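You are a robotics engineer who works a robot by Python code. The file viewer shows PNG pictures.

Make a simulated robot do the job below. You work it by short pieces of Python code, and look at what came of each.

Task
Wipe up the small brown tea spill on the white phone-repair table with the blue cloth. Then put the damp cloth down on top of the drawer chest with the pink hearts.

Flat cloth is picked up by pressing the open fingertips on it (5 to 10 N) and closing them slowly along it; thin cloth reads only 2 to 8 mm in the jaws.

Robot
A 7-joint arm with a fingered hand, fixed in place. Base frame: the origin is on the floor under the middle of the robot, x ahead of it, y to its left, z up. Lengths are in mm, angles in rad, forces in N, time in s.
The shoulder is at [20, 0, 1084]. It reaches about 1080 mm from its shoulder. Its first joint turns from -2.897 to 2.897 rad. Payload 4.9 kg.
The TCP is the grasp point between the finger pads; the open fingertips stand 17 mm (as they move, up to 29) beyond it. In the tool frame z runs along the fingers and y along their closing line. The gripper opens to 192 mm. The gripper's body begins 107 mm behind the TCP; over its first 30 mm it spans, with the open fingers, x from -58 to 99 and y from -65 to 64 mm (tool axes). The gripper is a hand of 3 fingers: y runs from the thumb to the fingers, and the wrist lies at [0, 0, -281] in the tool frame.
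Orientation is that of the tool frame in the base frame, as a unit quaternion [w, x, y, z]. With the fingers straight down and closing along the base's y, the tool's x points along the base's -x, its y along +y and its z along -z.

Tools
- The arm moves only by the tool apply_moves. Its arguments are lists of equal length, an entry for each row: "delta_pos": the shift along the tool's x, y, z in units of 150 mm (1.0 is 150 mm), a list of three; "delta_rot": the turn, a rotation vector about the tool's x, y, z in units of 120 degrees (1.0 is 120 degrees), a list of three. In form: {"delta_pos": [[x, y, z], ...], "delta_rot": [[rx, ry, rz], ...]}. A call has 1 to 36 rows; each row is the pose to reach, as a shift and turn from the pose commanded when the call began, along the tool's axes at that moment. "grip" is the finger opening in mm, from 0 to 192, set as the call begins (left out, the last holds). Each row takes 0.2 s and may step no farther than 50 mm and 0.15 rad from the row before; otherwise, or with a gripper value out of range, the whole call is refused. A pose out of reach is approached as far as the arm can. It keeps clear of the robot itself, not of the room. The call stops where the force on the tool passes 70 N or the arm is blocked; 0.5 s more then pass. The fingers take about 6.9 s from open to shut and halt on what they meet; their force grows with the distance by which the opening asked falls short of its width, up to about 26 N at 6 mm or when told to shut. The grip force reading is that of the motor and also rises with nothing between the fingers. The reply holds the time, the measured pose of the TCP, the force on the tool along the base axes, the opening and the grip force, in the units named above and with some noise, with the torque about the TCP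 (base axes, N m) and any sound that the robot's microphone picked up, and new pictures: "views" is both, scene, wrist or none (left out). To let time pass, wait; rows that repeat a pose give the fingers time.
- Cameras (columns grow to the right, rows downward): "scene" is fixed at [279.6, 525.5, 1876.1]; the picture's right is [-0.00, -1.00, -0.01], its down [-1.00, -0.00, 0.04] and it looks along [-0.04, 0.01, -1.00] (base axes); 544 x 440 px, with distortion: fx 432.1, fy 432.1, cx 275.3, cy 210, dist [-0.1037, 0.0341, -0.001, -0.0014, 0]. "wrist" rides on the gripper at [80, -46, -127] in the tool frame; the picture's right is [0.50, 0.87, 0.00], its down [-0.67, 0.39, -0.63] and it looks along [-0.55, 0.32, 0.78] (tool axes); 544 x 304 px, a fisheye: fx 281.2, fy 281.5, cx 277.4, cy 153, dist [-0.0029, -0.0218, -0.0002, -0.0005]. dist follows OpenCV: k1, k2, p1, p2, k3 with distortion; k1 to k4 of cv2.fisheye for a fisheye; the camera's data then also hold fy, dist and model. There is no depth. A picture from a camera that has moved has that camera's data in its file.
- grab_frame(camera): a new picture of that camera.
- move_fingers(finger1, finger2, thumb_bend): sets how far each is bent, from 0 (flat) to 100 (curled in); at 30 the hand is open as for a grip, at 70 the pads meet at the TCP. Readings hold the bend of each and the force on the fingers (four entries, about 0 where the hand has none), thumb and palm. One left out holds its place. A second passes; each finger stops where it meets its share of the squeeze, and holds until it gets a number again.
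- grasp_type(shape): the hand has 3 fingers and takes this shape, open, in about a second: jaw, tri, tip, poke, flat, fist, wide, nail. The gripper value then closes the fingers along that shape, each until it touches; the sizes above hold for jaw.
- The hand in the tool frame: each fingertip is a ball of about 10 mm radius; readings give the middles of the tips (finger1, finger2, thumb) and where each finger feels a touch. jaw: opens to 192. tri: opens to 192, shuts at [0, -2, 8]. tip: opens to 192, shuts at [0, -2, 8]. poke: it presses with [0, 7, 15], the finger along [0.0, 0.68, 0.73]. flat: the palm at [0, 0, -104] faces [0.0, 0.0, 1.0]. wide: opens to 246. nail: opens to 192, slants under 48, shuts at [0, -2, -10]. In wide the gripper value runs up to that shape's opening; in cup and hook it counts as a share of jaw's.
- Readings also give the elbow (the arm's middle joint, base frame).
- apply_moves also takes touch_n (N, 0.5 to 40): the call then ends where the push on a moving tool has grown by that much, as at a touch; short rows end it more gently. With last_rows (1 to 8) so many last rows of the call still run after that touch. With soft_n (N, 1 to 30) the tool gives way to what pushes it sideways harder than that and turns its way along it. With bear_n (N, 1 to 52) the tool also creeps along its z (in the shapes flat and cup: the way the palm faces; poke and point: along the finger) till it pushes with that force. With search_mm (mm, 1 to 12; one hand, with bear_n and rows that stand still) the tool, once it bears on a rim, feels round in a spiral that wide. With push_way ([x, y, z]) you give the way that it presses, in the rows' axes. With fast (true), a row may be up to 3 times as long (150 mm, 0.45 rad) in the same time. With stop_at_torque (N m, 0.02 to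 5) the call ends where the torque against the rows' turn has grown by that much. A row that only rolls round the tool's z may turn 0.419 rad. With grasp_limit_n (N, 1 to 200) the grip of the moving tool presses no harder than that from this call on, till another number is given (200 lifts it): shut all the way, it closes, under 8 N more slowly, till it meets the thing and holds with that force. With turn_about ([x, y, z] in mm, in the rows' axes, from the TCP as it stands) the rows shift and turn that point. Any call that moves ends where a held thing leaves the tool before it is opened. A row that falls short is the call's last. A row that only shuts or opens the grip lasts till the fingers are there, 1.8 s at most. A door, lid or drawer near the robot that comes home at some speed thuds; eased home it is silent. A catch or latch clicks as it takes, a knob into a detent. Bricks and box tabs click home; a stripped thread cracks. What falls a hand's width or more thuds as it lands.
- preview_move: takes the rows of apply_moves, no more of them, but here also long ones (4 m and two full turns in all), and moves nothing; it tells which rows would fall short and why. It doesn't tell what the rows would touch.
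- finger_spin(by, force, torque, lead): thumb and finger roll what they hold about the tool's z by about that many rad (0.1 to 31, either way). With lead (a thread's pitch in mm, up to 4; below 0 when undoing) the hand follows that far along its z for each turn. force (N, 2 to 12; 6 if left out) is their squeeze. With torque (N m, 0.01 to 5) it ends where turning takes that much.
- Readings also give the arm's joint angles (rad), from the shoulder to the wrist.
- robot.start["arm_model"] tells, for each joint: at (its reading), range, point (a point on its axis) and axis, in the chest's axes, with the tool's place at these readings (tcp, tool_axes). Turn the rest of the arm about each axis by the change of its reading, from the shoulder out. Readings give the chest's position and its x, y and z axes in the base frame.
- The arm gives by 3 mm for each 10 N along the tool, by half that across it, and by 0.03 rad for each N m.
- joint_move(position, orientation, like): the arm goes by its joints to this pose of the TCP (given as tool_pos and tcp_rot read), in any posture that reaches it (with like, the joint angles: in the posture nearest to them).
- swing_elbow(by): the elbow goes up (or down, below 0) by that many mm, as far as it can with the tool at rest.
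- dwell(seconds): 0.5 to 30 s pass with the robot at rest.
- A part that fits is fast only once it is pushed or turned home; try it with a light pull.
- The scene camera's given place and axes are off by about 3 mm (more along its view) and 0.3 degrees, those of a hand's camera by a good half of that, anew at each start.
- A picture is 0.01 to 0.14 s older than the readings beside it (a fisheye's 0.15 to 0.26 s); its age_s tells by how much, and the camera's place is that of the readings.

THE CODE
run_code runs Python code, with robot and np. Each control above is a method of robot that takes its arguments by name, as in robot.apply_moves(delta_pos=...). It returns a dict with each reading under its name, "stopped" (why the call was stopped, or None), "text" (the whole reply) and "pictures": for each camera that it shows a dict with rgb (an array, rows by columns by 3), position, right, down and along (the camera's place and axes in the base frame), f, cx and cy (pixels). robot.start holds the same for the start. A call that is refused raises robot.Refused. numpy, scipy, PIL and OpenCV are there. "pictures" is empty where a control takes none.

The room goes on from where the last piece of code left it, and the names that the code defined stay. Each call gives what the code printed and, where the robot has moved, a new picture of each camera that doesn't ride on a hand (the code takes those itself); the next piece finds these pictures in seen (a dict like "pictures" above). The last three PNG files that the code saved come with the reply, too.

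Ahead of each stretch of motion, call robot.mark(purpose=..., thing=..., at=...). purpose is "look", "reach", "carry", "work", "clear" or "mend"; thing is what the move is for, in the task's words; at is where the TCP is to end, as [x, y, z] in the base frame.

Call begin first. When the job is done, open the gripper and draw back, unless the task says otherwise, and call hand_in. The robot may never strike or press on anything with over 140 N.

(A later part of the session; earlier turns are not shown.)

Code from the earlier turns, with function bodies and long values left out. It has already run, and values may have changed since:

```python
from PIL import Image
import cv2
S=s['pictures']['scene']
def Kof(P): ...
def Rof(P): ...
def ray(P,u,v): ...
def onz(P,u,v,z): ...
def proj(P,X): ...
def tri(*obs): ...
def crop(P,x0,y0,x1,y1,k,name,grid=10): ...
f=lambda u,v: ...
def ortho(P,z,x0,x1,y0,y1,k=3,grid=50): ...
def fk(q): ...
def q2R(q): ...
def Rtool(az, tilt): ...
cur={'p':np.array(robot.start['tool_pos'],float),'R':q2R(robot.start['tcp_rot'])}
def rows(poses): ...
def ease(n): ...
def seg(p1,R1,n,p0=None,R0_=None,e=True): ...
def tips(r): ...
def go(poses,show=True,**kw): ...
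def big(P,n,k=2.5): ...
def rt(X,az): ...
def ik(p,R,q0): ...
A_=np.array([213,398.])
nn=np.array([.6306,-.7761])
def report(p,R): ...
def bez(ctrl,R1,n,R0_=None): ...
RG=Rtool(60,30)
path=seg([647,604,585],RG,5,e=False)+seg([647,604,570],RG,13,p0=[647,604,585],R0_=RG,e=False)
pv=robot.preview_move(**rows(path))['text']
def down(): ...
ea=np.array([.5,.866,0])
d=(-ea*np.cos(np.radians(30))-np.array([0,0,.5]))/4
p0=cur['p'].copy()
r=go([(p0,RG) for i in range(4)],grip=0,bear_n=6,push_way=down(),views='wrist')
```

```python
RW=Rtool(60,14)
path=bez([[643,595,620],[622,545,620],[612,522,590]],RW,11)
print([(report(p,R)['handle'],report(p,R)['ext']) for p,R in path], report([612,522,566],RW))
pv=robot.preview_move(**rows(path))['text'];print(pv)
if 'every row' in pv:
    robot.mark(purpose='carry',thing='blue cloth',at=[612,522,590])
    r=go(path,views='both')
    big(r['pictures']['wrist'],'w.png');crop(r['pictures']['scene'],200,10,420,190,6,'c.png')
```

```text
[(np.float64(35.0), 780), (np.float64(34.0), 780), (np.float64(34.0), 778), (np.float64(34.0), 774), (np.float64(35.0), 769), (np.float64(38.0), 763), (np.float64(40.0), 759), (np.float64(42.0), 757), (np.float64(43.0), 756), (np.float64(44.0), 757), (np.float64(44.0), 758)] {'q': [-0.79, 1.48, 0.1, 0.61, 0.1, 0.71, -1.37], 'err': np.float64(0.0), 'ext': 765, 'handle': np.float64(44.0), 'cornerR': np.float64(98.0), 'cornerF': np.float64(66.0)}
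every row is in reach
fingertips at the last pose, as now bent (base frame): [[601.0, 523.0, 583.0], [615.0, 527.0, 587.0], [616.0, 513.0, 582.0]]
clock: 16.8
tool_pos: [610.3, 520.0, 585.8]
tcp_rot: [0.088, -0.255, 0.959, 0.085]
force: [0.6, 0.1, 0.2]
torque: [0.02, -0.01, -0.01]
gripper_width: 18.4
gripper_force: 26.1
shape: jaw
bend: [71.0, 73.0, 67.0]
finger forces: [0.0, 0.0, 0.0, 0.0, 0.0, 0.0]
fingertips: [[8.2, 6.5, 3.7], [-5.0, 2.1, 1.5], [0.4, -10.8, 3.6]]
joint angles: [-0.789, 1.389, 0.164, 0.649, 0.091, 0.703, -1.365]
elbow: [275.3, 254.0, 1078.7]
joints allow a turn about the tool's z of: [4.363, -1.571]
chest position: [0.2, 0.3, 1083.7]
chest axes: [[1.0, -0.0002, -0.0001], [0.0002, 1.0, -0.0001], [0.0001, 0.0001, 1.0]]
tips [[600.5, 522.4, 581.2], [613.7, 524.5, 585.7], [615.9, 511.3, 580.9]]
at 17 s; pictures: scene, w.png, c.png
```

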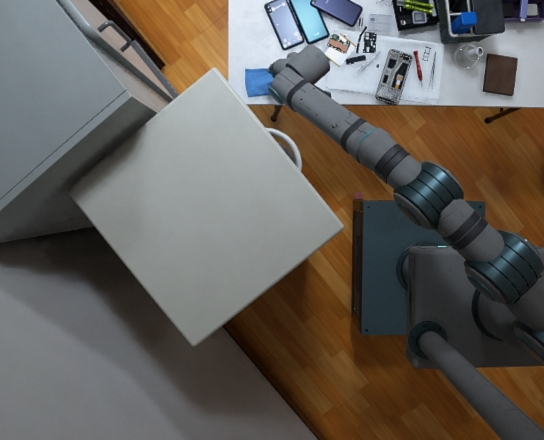

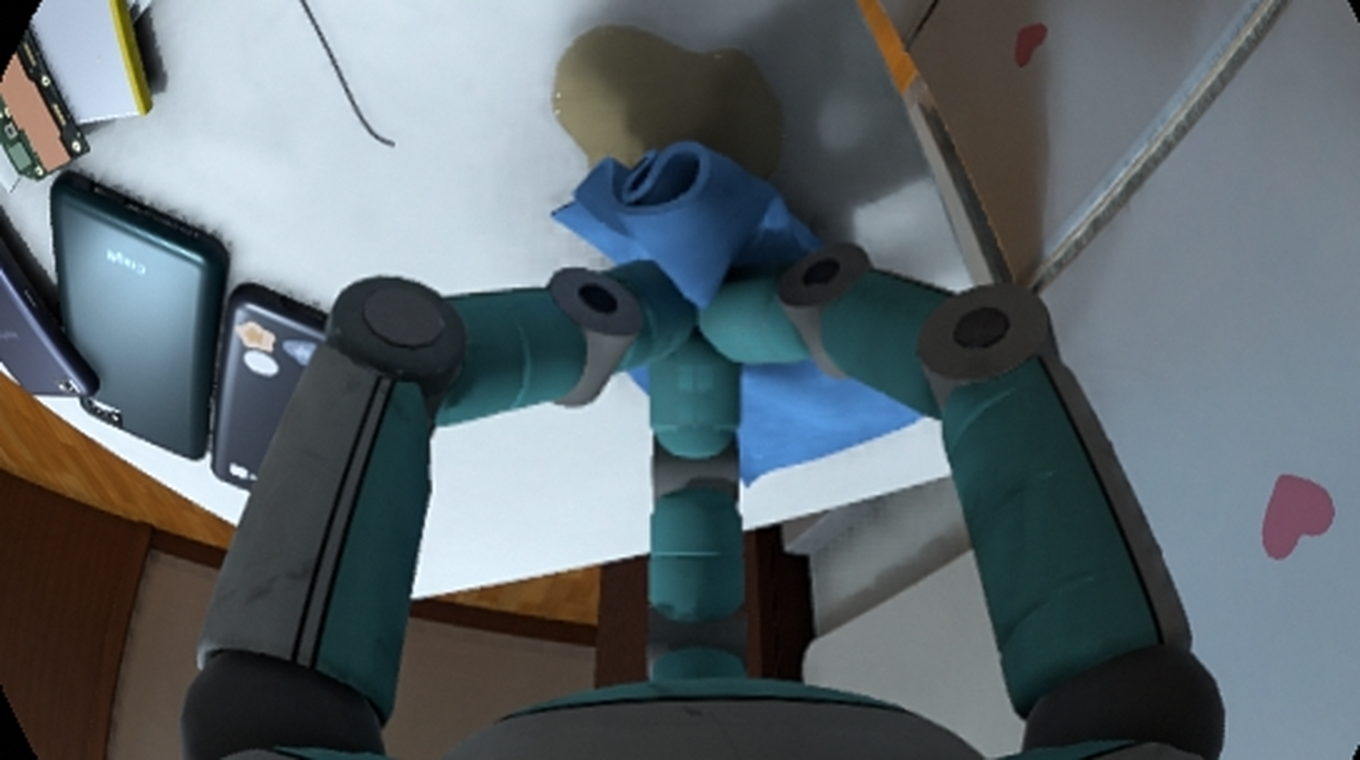

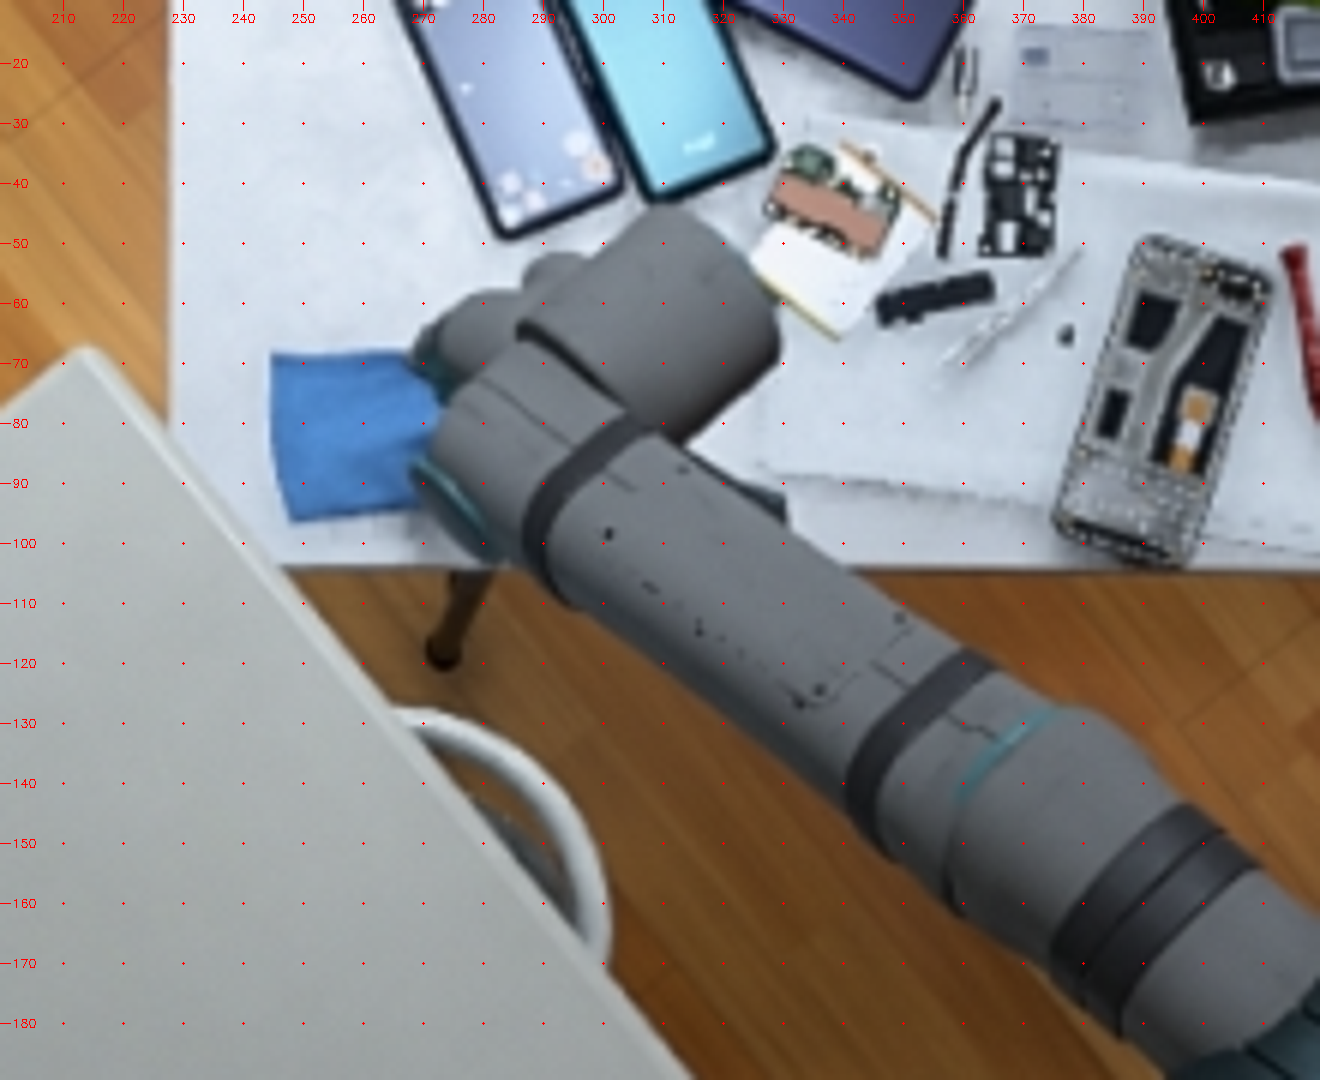

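```python
W4=r['pictures']['wrist']
Image.fromarray(ortho(W4,549,530,710,390,630,k=5,grid=20)).save('b.png')
robot.mark(purpose='work',thing='tea spill',at=[610,520,567])
path=seg([611,521,575],RW,3,e=False)+seg([611,521,561],RW,10,p0=[611,521,575],R0_=RW,e=False)
r=go(path,touch_n=3,views='wrist'); cur['R']=RW
big(r['pictures']['wrist'],'w.png')
```

```text
clock: 19.0
tool_pos: [611.1, 521.1, 568.2]
tcp_rot: [0.088, -0.255, 0.959, 0.086]
force: [-0.5, 0.2, 3.1]
torque: [0.0, 0.02, 0.01]
gripper_width: 18.4
gripper_force: 26.1
shape: jaw
bend: [71.0, 73.0, 67.0]
finger forces: [0.1, 0.0, 0.1, 0.0, 0.1, 0.0]
fingertips: [[8.2, 6.5, 3.7], [-5.0, 2.1, 1.5], [0.4, -10.8, 3.6]]
joint angles: [-0.789, 1.445, 0.148, 0.607, 0.089, 0.705, -1.363]
elbow: [273.6, 254.8, 1064.7]
joints allow a turn about the tool's z of: [4.363, -1.571]
chest position: [0.1, 0.3, 1083.7]
chest axes: [[1.0, -0.0002, 0.0], [0.0002, 1.0, -0.0001], [0.0, 0.0001, 1.0]]
stopped in row 8: the force on the tool changed by as much as was asked; the commanded pose now lies on the row's line, as far along as the tool got
tips [[601.3, 523.5, 563.6], [614.5, 525.6, 568.1], [616.7, 512.4, 563.3]]
at 19 s; pictures: scene, b.png, w.png
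```

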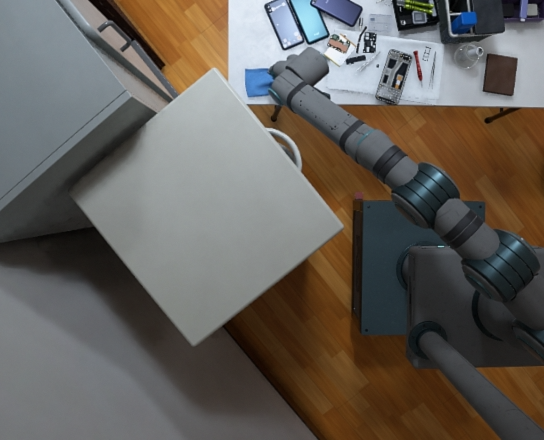

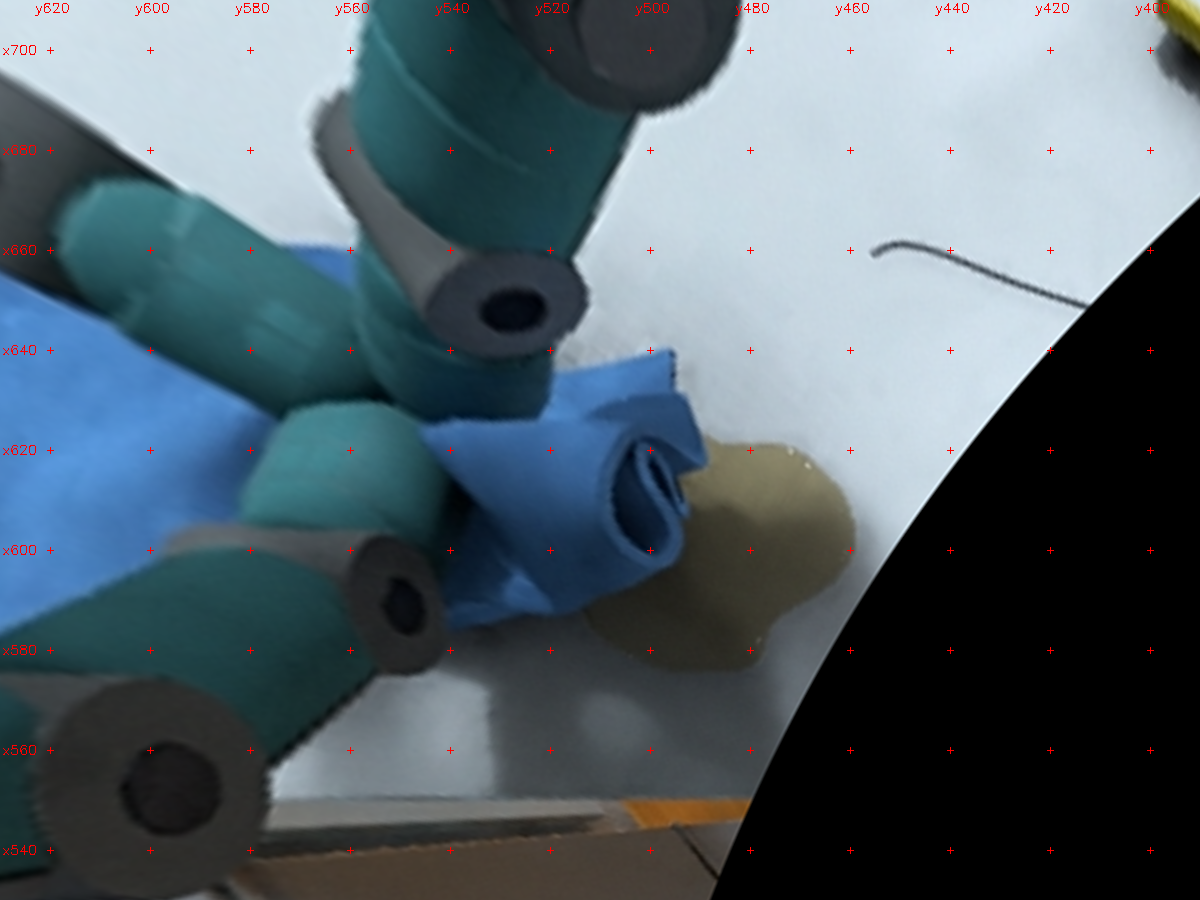

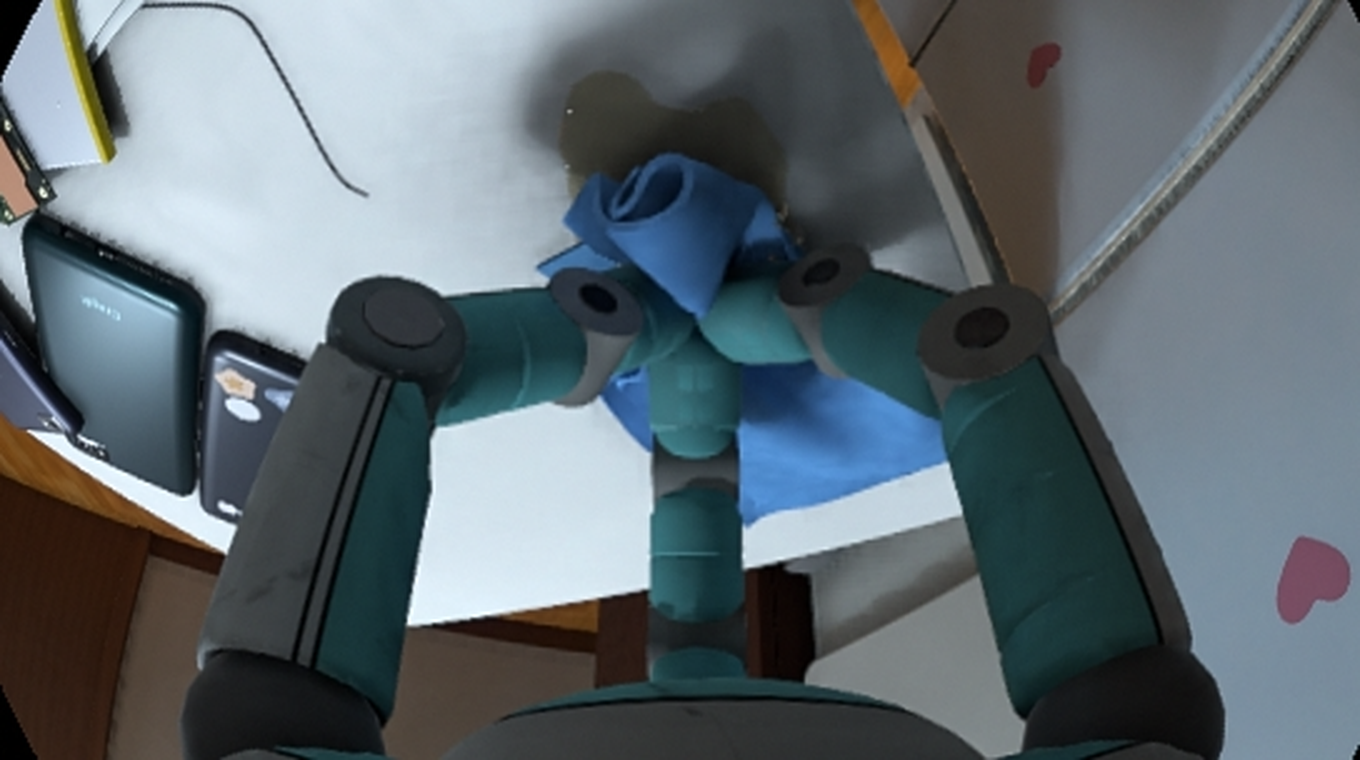

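```python
from scipy.interpolate import splprep, splev
def spline(pts,n):
    pts=np.array(pts,float); tck,_=splprep(pts.T,s=0,k=min(3,len(pts)-1)); P=np.array(splev(np.linspace(0,1,600),tck)).T
    L=np.r_[0,np.cumsum(np.linalg.norm(np.diff(P,axis=0),axis=1))]; print('len',L[-1].round()); L/=L[-1]
    return [np.array([np.interp(u,L,P[:,k]) for k in range(P.shape[1])]) for u in np.arange(1,n+1)/n]
z=cur['p'][2]
xy=spline([cur['p'][:2],(611,495),(611,468),(608,452),(599,446),(590,452),(587,468),(587,495),(590,515),(602,530)],32)
path=[(np.r_[p,z],RW) for p in xy]
print(min(report(p,R)['handle'] for p,R in path))
robot.mark(purpose='work',thing='tea spill',at=[602,530,568])
r=go(path,bear_n=5,push_way=down(),views='both')
big(r['pictures']['wrist'],'w.png');crop(r['pictures']['scene'],200,10,420,190,6,'c.png')
```

```text
len 176.0
32.0
clock: 25.8
tool_pos: [601.4, 529.9, 566.3]
tcp_rot: [0.087, -0.255, 0.959, 0.085]
force: [-1.8, -2.6, 5.5]
torque: [-0.06, -0.01, -0.01]
gripper_width: 18.4
gripper_force: 26.5
shape: jaw
bend: [71.0, 73.0, 67.0]
finger forces: [0.0, 0.0, 0.1, 0.1, 0.0, 0.0]
fingertips: [[8.2, 6.5, 3.7], [-5.0, 2.1, 1.5], [0.4, -10.8, 3.6]]
joint angles: [-0.806, 1.436, 0.161, 0.613, 0.082, 0.696, -1.34]
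elbow: [269.3, 260.1, 1062.1]
joints allow a turn about the tool's z of: [4.363, -1.571]
chest position: [0.1, 0.3, 1083.7]
chest axes: [[1.0, -0.0002, 0.0], [0.0002, 1.0, 0.0], [0.0, 0.0, 1.0]]
tips [[591.6, 532.3, 561.8], [604.8, 534.4, 566.1], [606.9, 521.2, 561.4]]
at 26 s; pictures: scene, w.png, c.png
```

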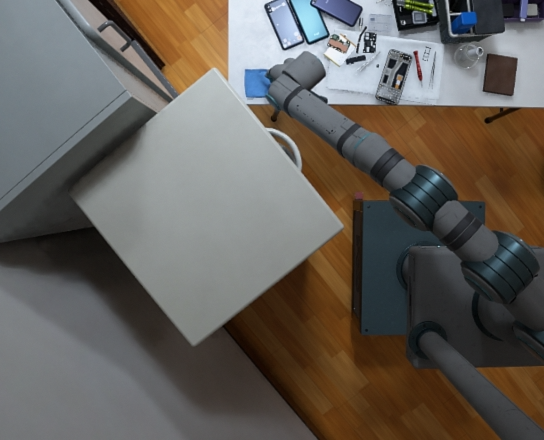

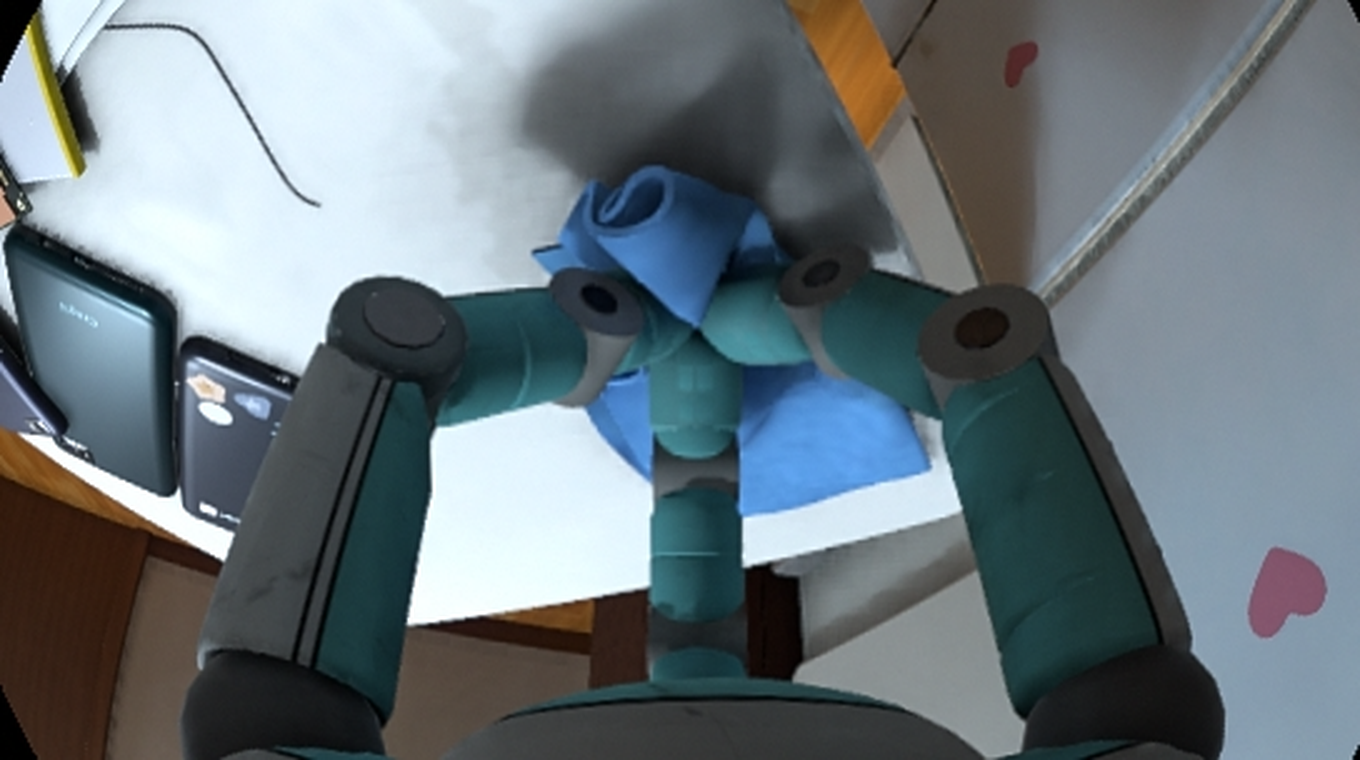

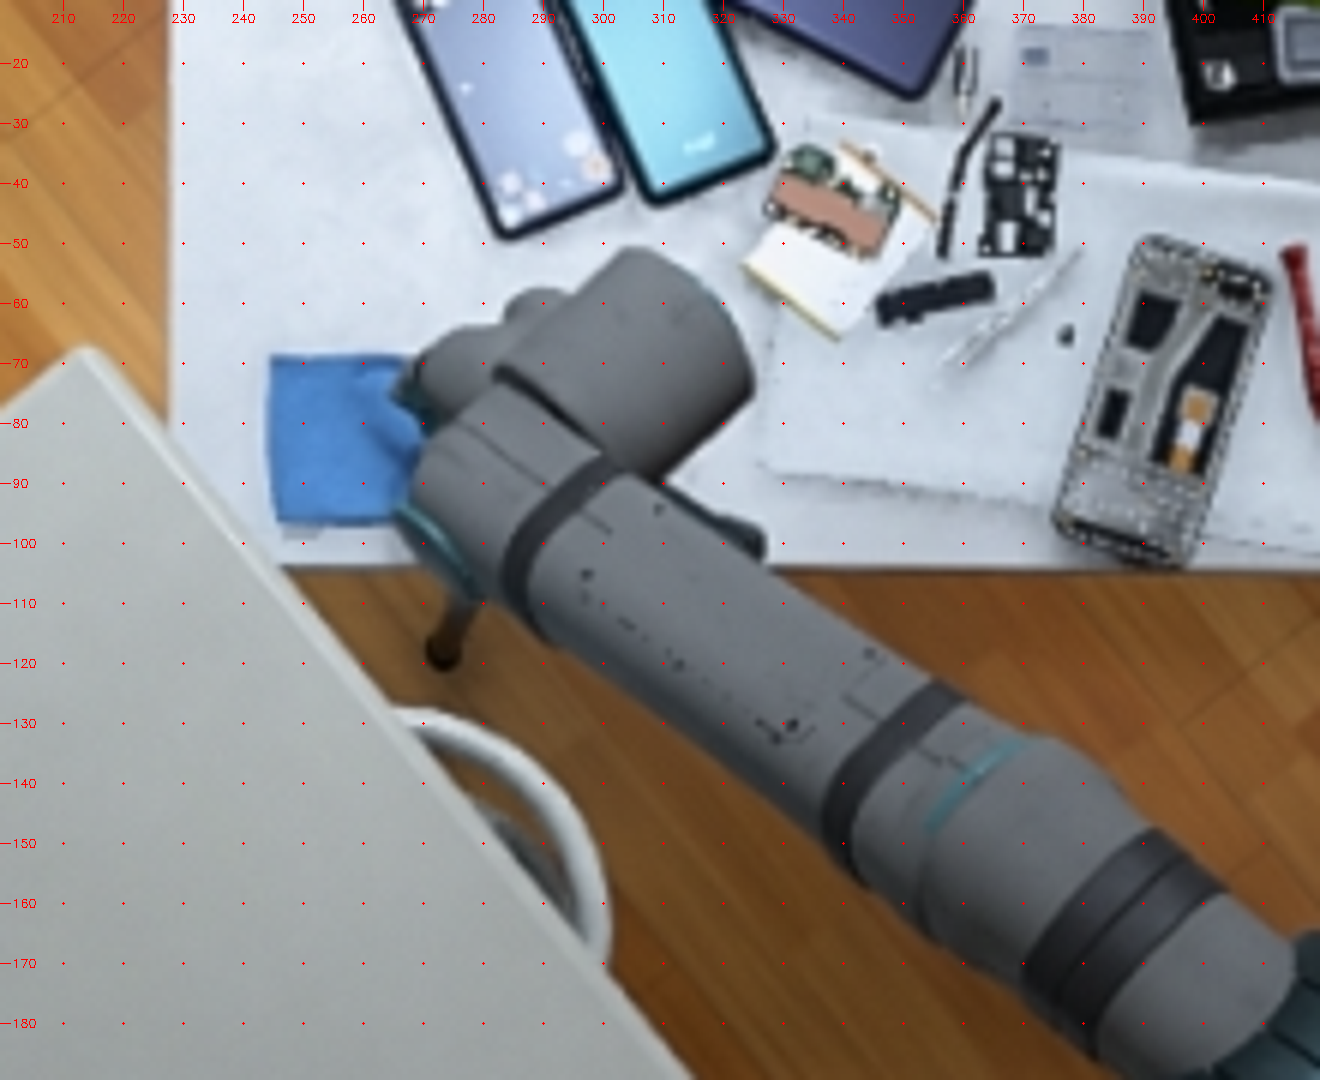

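```python
def avg(cam,n=6):
    Ps=[robot.grab_frame(camera=cam)['pictures'][cam] for _ in range(n)]
    P=dict(Ps[-1]); P['rgb']=np.mean([p['rgb'] for p in Ps],0).round().astype(np.uint8); return P
def brown(im):
    a=cv2.GaussianBlur(im.astype(np.float32),(0,0),3); v=(a[...,0]-a[...,2])/(a.sum(2)/3+1)
    return cv2.cvtColor(np.clip(128+v*700,0,255).astype(np.uint8),cv2.COLOR_GRAY2RGB)
W5=avg('wrist')
o=[ortho(P,549,540,670,420,570,k=4,grid=0) for P in (W4,W5)]
Image.fromarray(np.vstack([np.hstack([a,brown(a)]) for a in o])).save('b.png')
```

```text
at 26 s; pictures: b.png
```

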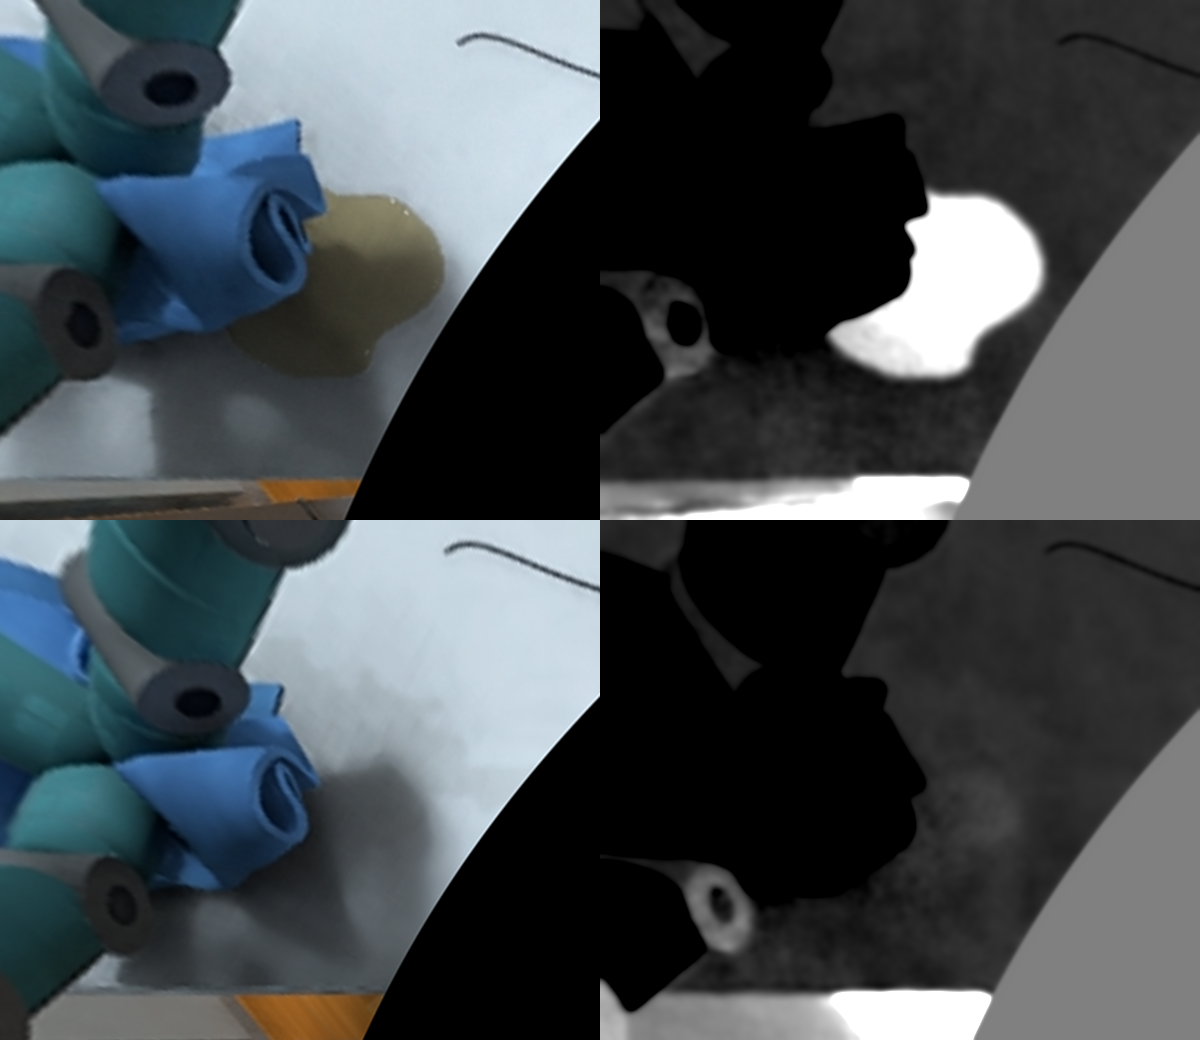

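```python
RC=Rtool(60,6)
path=bez([[603,530,700],[592,450,760],[575,435,900]],RC,16)
print([(report(p,R)['handle'],report(p,R)['ext']) for p,R in path])
pv=robot.preview_move(**rows(path))['text'];print(pv)
if 'every row' in pv:
    robot.mark(purpose='carry',thing='damp cloth',at=[250,660,1030])
    r=go(path,views='both')
    S6=avg('scene')
    big(r['pictures']['wrist'],'w.png');crop(S6,200,10,420,190,6,'c.png')
```

```text
[(np.float64(32.0), 760), (np.float64(32.0), 757), (np.float64(33.0), 753), (np.float64(34.0), 747), (np.float64(37.0), 740), (np.float64(41.0), 731), (np.float64(46.0), 721), (np.float64(51.0), 711), (np.float64(57.0), 702), (np.float64(61.0), 694), (np.float64(65.0), 688), (np.float64(67.0), 685), (np.float64(68.0), 684), (np.float64(68.0), 683), (np.float64(68.0), 684), (np.float64(68.0), 685)]
every row is in reach
fingertips at the last pose, as now bent (base frame): [[565.0, 436.0, 896.0], [578.0, 439.0, 899.0], [580.0, 426.0, 896.0]]
clock: 29.4
tool_pos: [575.1, 434.4, 900.0]
tcp_rot: [0.039, -0.258, 0.965, 0.037]
force: [-0.2, 0.6, -1.0]
torque: [0.0, -0.02, -0.05]
gripper_width: 18.4
gripper_force: 26.1
shape: jaw
bend: [71.0, 73.0, 67.0]
finger forces: [0.0, 0.0, 0.0, 0.1, 0.1, 0.0]
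fingertips: [[8.2, 6.5, 3.7], [-5.0, 2.1, 1.5], [0.4, -10.8, 3.6]]
joint angles: [-0.75, 0.653, 0.209, 1.126, 0.033, 1.052, -1.358]
elbow: [220.8, 186.9, 1314.6]
joints allow a turn about the tool's z of: [4.363, -1.571]
chest position: [0.2, 0.3, 1083.7]
chest axes: [[1.0, -0.0002, -0.0001], [0.0002, 1.0, -0.0001], [0.0001, 0.0001, 1.0]]
tips [[565.0, 436.3, 895.9], [578.5, 438.8, 899.1], [580.4, 425.2, 895.8]]
at 30 s; pictures: scene, w.png, c.png
```

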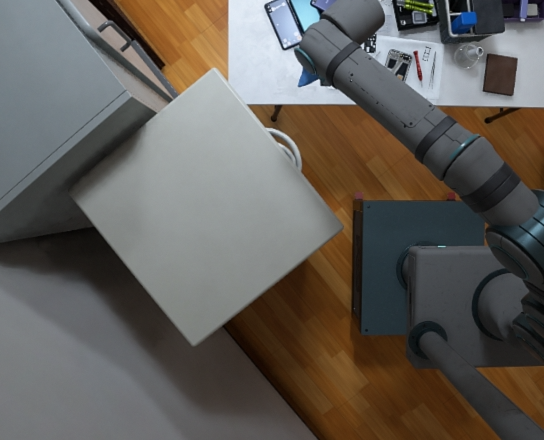

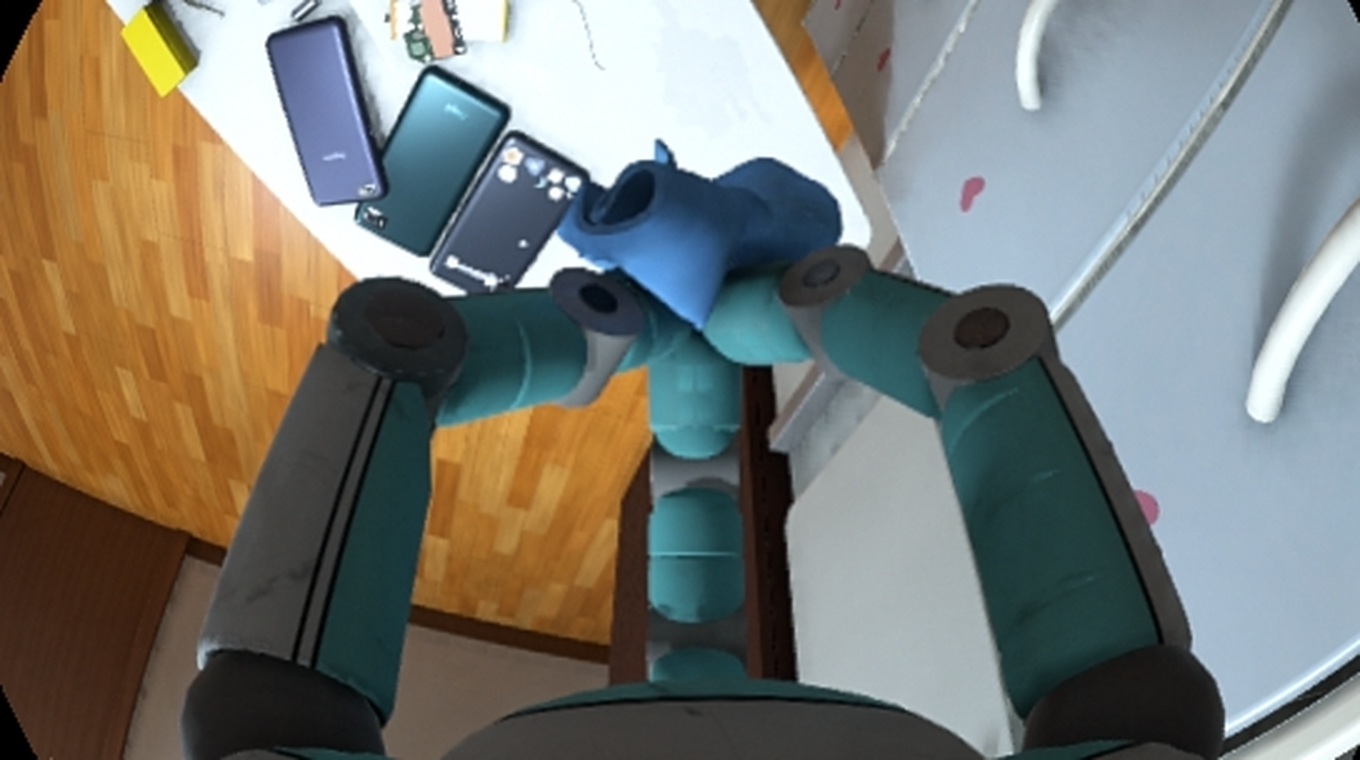

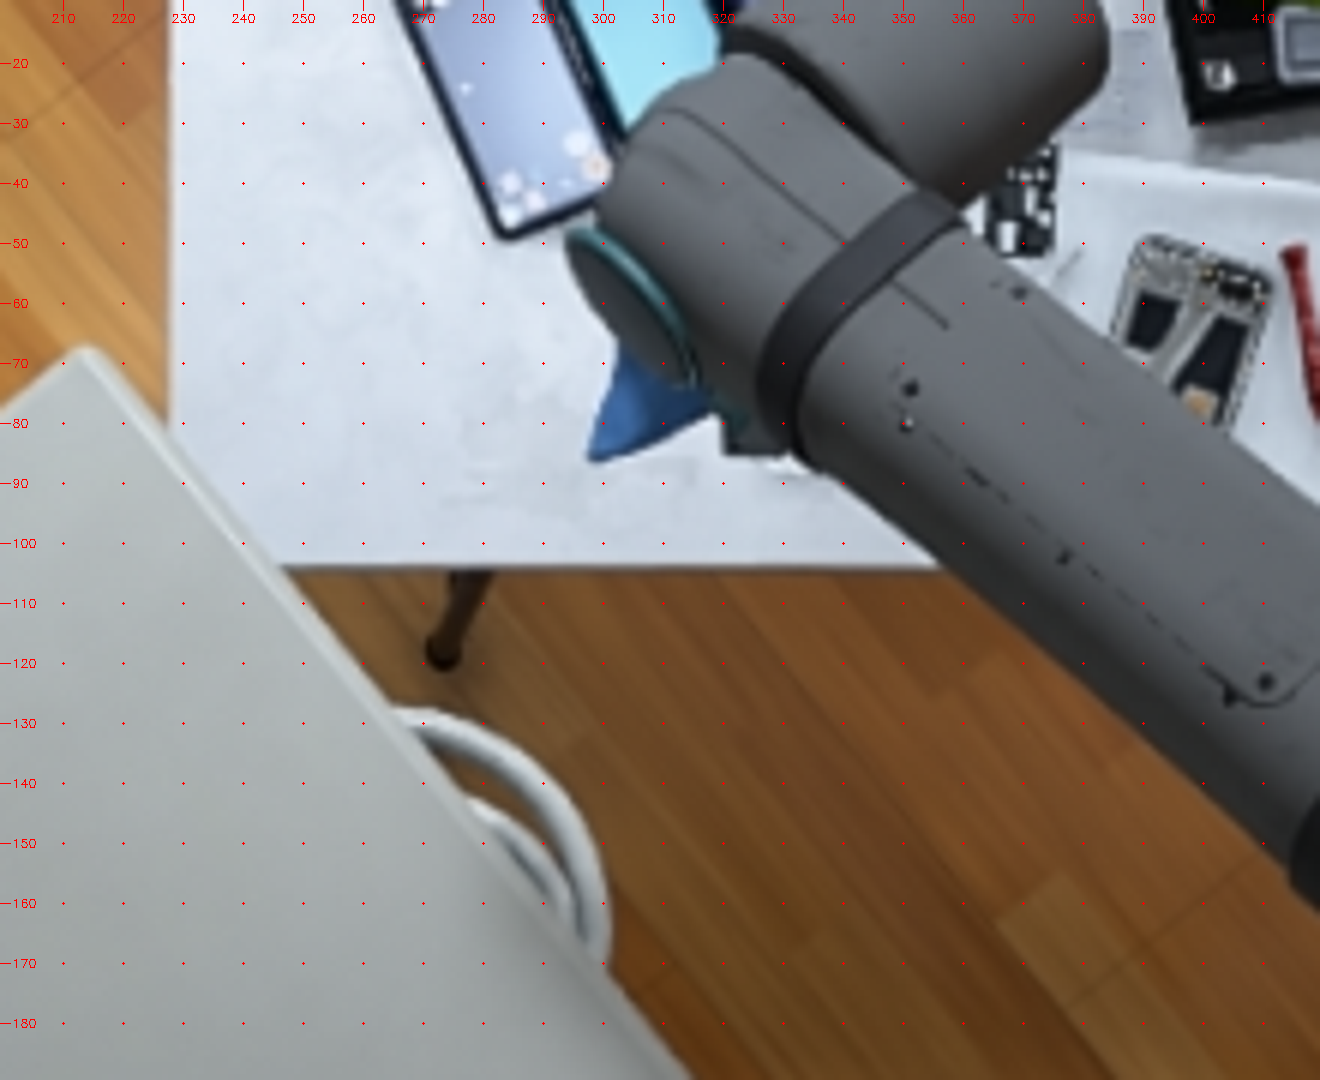

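```python
W6=avg('wrist',8);S6=avg('scene',8)
def stretch(im,g=8):
    a=im.astype(np.float32); m=np.median(a[150:330,60:640].reshape(-1,3),0); return np.clip(150+(a-m)*g,0,255).astype(np.uint8)
o=[ortho(P,549,540,680,400,630,k=3,grid=0) for P in (S,S6,W6)]
Image.fromarray(np.vstack([np.hstack([a,stretch(a)]) for a in o])).save('b.png')
crop(W6,230,0,350,80,11,'w.png')
```

```text
at 30 s; pictures: b.png, w.png
```

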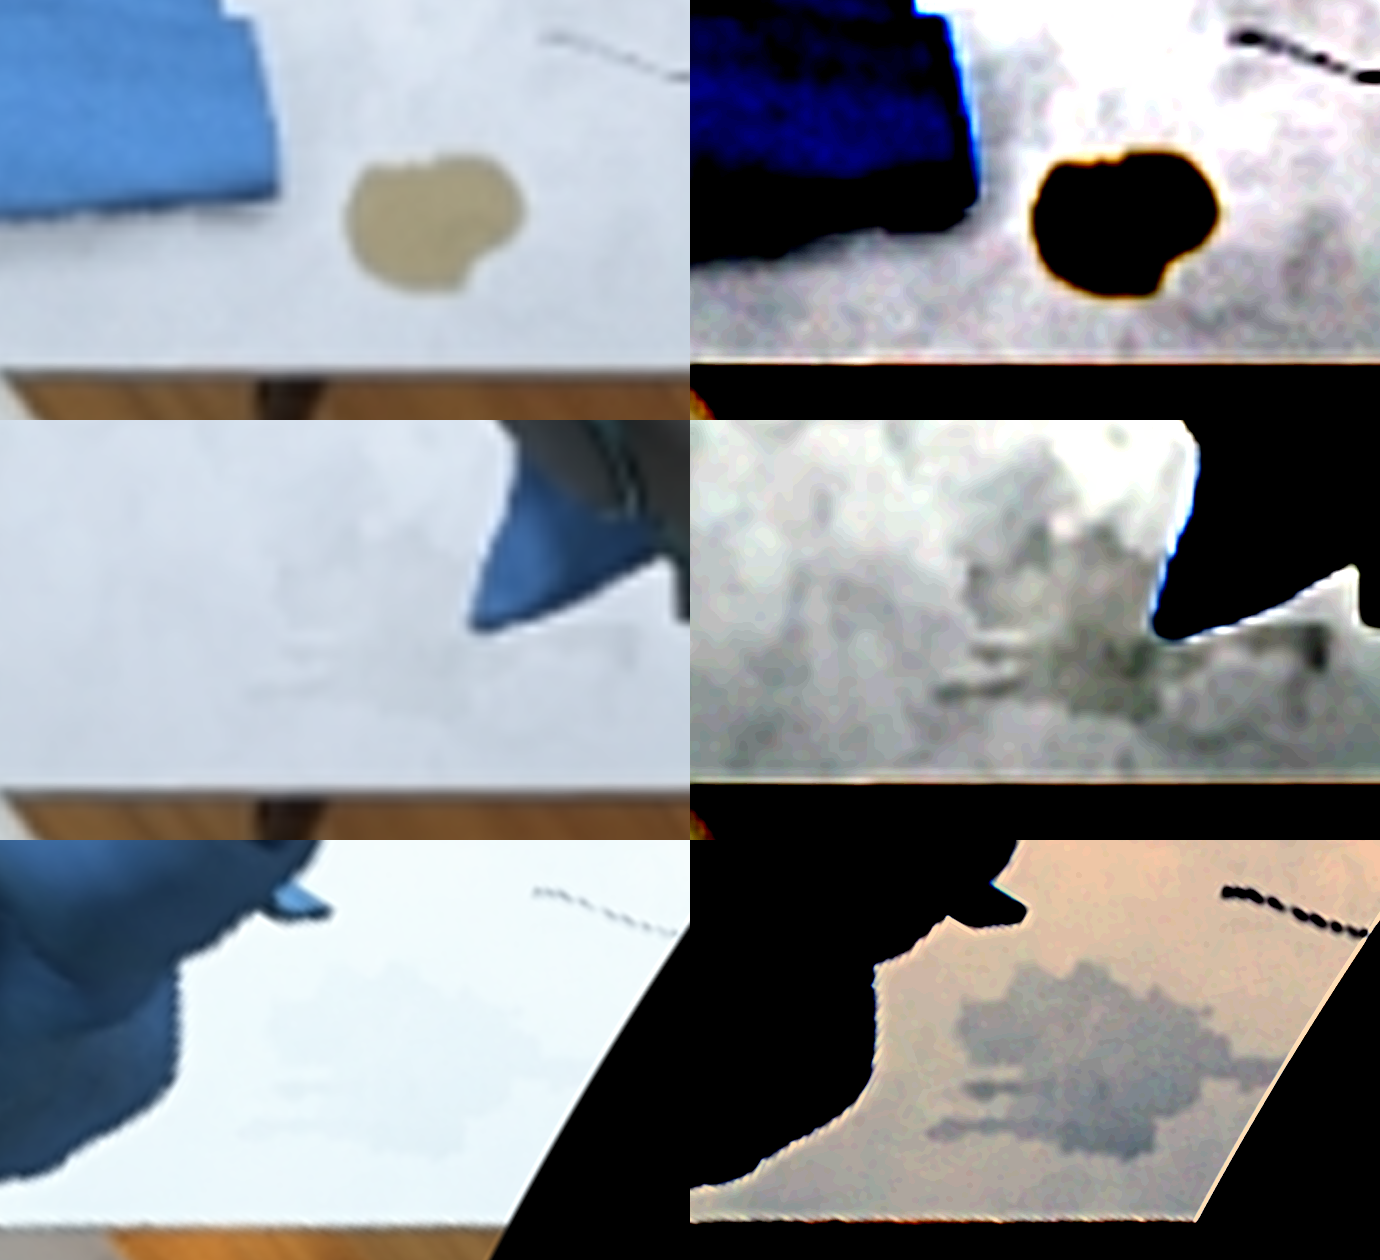

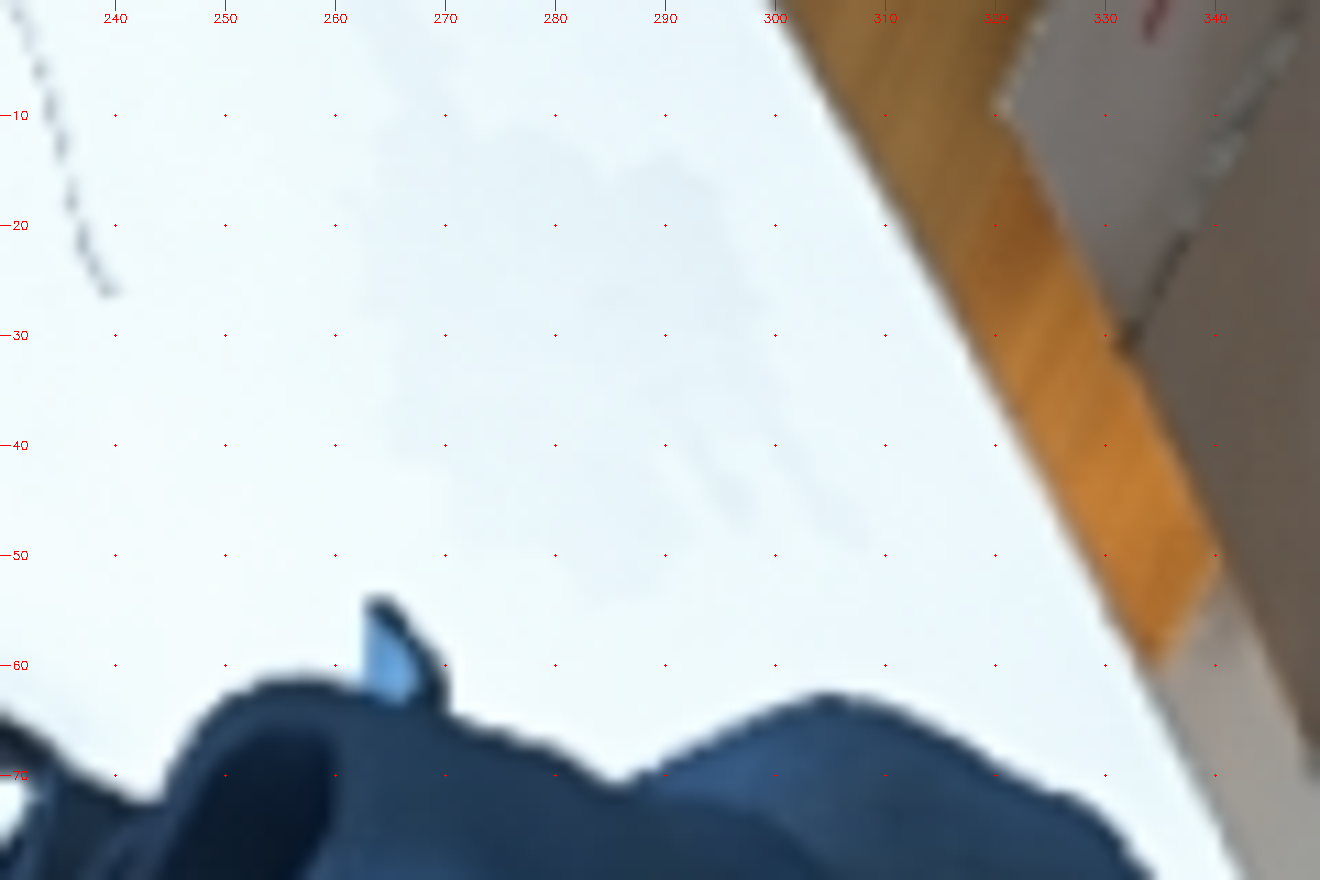

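```python
def col(P,x,y,h=3):
    return ortho(P,549,x-h,x+h,y-h,y+h,k=2,grid=0).reshape(-1,3).mean(0).round(1)
S6=avg('scene',20)
for n,x,y in [('spill',605,490),('spill',592,485),('spill',615,495),('streak end',603,421),('streak',605,435),('streak L',589,542),('smear',620,530),('dry',570,490),('dry',570,520),('dry',580,440),('dry',650,500)]:
    print(n,x,y,col(S,x,y),col(S6,x,y),(col(S6,x,y)/col(S6,x,y)[1]).round(3))
print()
for n,x,y in [('in',600,490),('in',583,485),('in',625,500),('in',618,530),('out',645,500),('out',567,485),('out',610,550),('out',585,450)]: print(n,col(W6,x,y))
a=ortho(S6,549,540,680,380,630,k=4,grid=0).astype(np.float32); v=cv2.GaussianBlur(a[...,0]/a[...,2],(0,0),5)
Image.fromarray(np.clip(100+(v-np.median(v))*2500,0,255).astype(np.uint8)).save('b.png')
```

```text
spill 605 490 [162.1 154.6 124.7] [196.5 207.2 219.1] [0.948 1.    1.057]
spill 592 485 [161.5 153.9 125.4] [195.3 206.3 217.8] [0.947 1.    1.056]
spill 615 495 [164.2 156.  127. ] [201.3 211.3 223.3] [0.953 1.    1.057]
streak end 603 421 [198.2 209.6 222.1] [188.9 199.  211.9] [0.949 1.    1.065]
streak 605 435 [206.8 216.7 229.6] [198.1 208.  219.7] [0.952 1.    1.056]
streak L 589 542 [202.4 213.7 227.4] [197.6 208.  220.7] [0.95  1.    1.061]
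smear 620 530 [195.5 208.4 224.2] [203.5 213.7 226.4] [0.952 1.    1.059]
dry 570 490 [203.3 214.6 227.6] [203.  213.9 226.8] [0.949 1.    1.06 ]
dry 570 520 [205.6 215.6 229. ] [205.9 216.  228.9] [0.953 1.    1.06 ]
dry 580 440 [198.2 209.1 222.1] [198.2 208.7 221.6] [0.95  1.    1.062]
dry 650 500 [212.7 222.8 235.6] [213.1 223.1 235.1] [0.955 1.    1.054]

in [231.4 244.3 249.8]
in [228.3 242.1 248.1]
in [233.7 246.1 250.4]
in [233.8 246.1 251.1]
out [241.9 251.1 253. ]
out [233.9 246.9 251.5]
out [237.9 249.2 252.1]
out [234.9 247.6 251.8]
at 30 s; pictures: b.png
```

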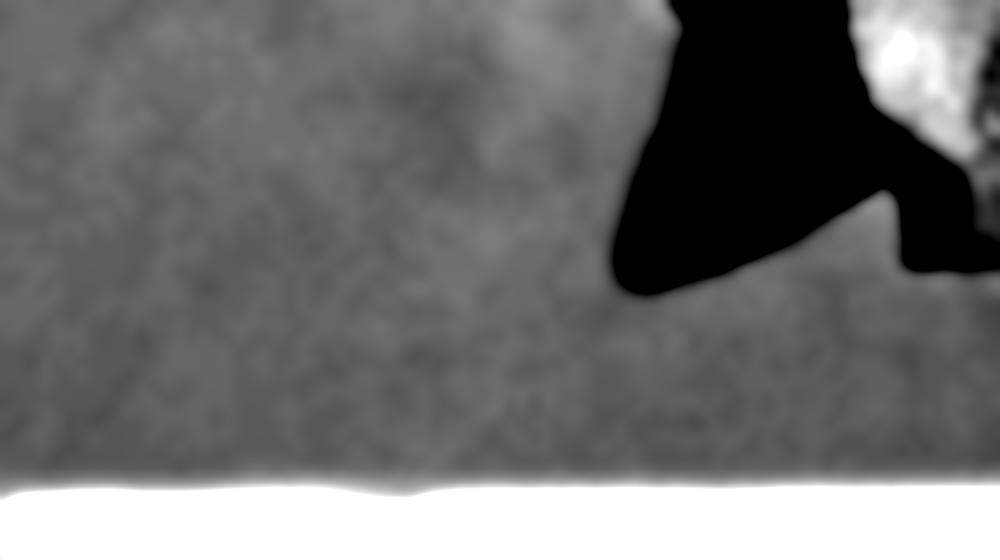

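```python
RP=Rtool(68,0)
path=bez([[555,415,1130],[540,420,1290],[340,640,1230],[248,700,1165]],RP,22)
print([(round((p[:2]-A_)@nn),round(p[2])) for p,R in path]); print(max(np.linalg.norm(np.diff([p for p,R in path],axis=0),axis=1)))
pv=robot.preview_move(**rows(path))['text'];print(pv)
ok=all(p[2]>1160 or (p[:2]-A_)@nn>110 for p,R in path)
if 'every row' in pv and ok:
    robot.mark(purpose='carry',thing='damp cloth',at=[245,635,1030])
    r=go(path,views='both')
    S7=avg('scene');W7=avg('wrist',3)
    big(W7,'w.png');big(S7,'s.png')
```

```text
[(200, 910), (200, 925), (200, 945), (199, 969), (198, 998), (195, 1030), (190, 1066), (180, 1103), (164, 1140), (138, 1173), (103, 1198), (63, 1213), (22, 1220), (-19, 1221), (-57, 1217), (-92, 1211), (-123, 1202), (-150, 1194), (-173, 1185), (-191, 1177), (-204, 1170), (-212, 1165)]
42.958060220744024
would fall short: row 15, 16, 17, 18, 19, 20, 21, 22 (row 15: joint 6 at its end (1 is at the shoulder); short by 37.0 mm and 0.017 rad; no clear posture reaches the last pose from here; it does with the tool turned by [0.419, 0.314, 0.0] rad about the base axes)
fingertips at the last pose, as now bent (base frame): [[238.0, 700.0, 1161.0], [250.0, 705.0, 1163.0], [254.0, 692.0, 1161.0]]
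at 30 s; pictures: scene
```

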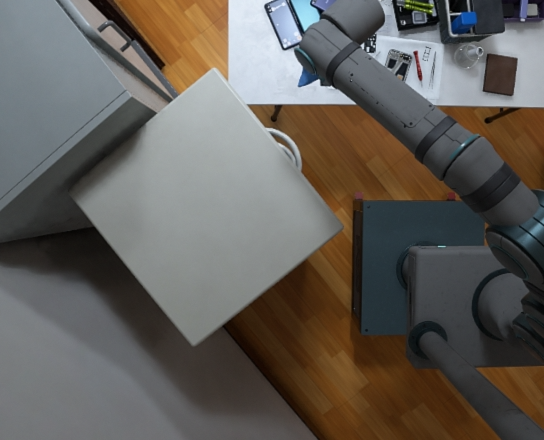

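```python
RP=Rtool(68,16)
path=bez([[545,410,1130],[515,405,1290],[330,620,1225],[246,685,1165]],RP,22)
print([(round((p[:2]-A_)@nn),round(p[2]),report(p,R)['ext']) for p,R in path]); print(max(np.linalg.norm(np.diff([p for p,R in path],axis=0),axis=1)))
pv=robot.preview_move(**rows(path))['text'];print(pv)
ok=all(p[2]>1160 or (p[:2]-A_)@nn>110 for p,R in path)
if 'every row' in pv and ok:
    robot.mark(purpose='carry',thing='damp cloth',at=[245,630,1030])
    r=go(path,views='both')
    S7=avg('scene');W7=avg('wrist',3)
    big(W7,'w.png');big(S7,'s.png')
```

```text
[(200, 910, 684), (200, 924, 683), (199, 944, 682), (199, 968, 682), (197, 996, 682), (195, 1027, 685), (189, 1062, 689), (180, 1098, 694), (165, 1135, 701), (142, 1168, 709), (109, 1194, 716), (71, 1210, 721), (30, 1218, 724), (-10, 1219, 727), (-48, 1215, 728), (-82, 1209, 730), (-113, 1201, 732), (-140, 1193, 733), (-162, 1184, 734), (-180, 1176, 734), (-193, 1170, 734), (-202, 1165, 733)]
42.22478643172915
every row is in reach
fingertips at the last pose, as now bent (base frame): [[236.0, 686.0, 1160.0], [248.0, 690.0, 1164.0], [253.0, 678.0, 1159.0]]
clock: 34.4
tool_pos: [244.7, 685.5, 1163.7]
tcp_rot: [0.093, -0.322, 0.936, 0.104]
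force: [0.0, -0.1, 0.0]
torque: [-0.04, 0.0, 0.03]
gripper_width: 18.4
gripper_force: 26.0
shape: jaw
bend: [71.0, 73.0, 67.0]
finger forces: [0.0, 0.0, 0.0, 0.0, 0.1, 0.0]
fingertips: [[8.2, 6.5, 3.7], [-5.0, 2.1, 1.5], [0.4, -10.8, 3.6]]
joint angles: [-1.37, 0.522, 0.052, 0.949, -0.056, 1.342, -0.857]
elbow: [62.6, 219.1, 1371.3]
joints allow a turn about the tool's z of: [3.84, -2.094]
chest position: [0.1, 0.4, 1083.7]
chest axes: [[1.0, -0.0002, 0.0], [0.0002, 1.0, -0.0001], [0.0, 0.0001, 1.0]]
tips [[234.7, 686.7, 1159.0], [247.4, 690.4, 1163.7], [251.5, 677.9, 1158.7]]
at 36 s; pictures: scene, w.png, s.png
```

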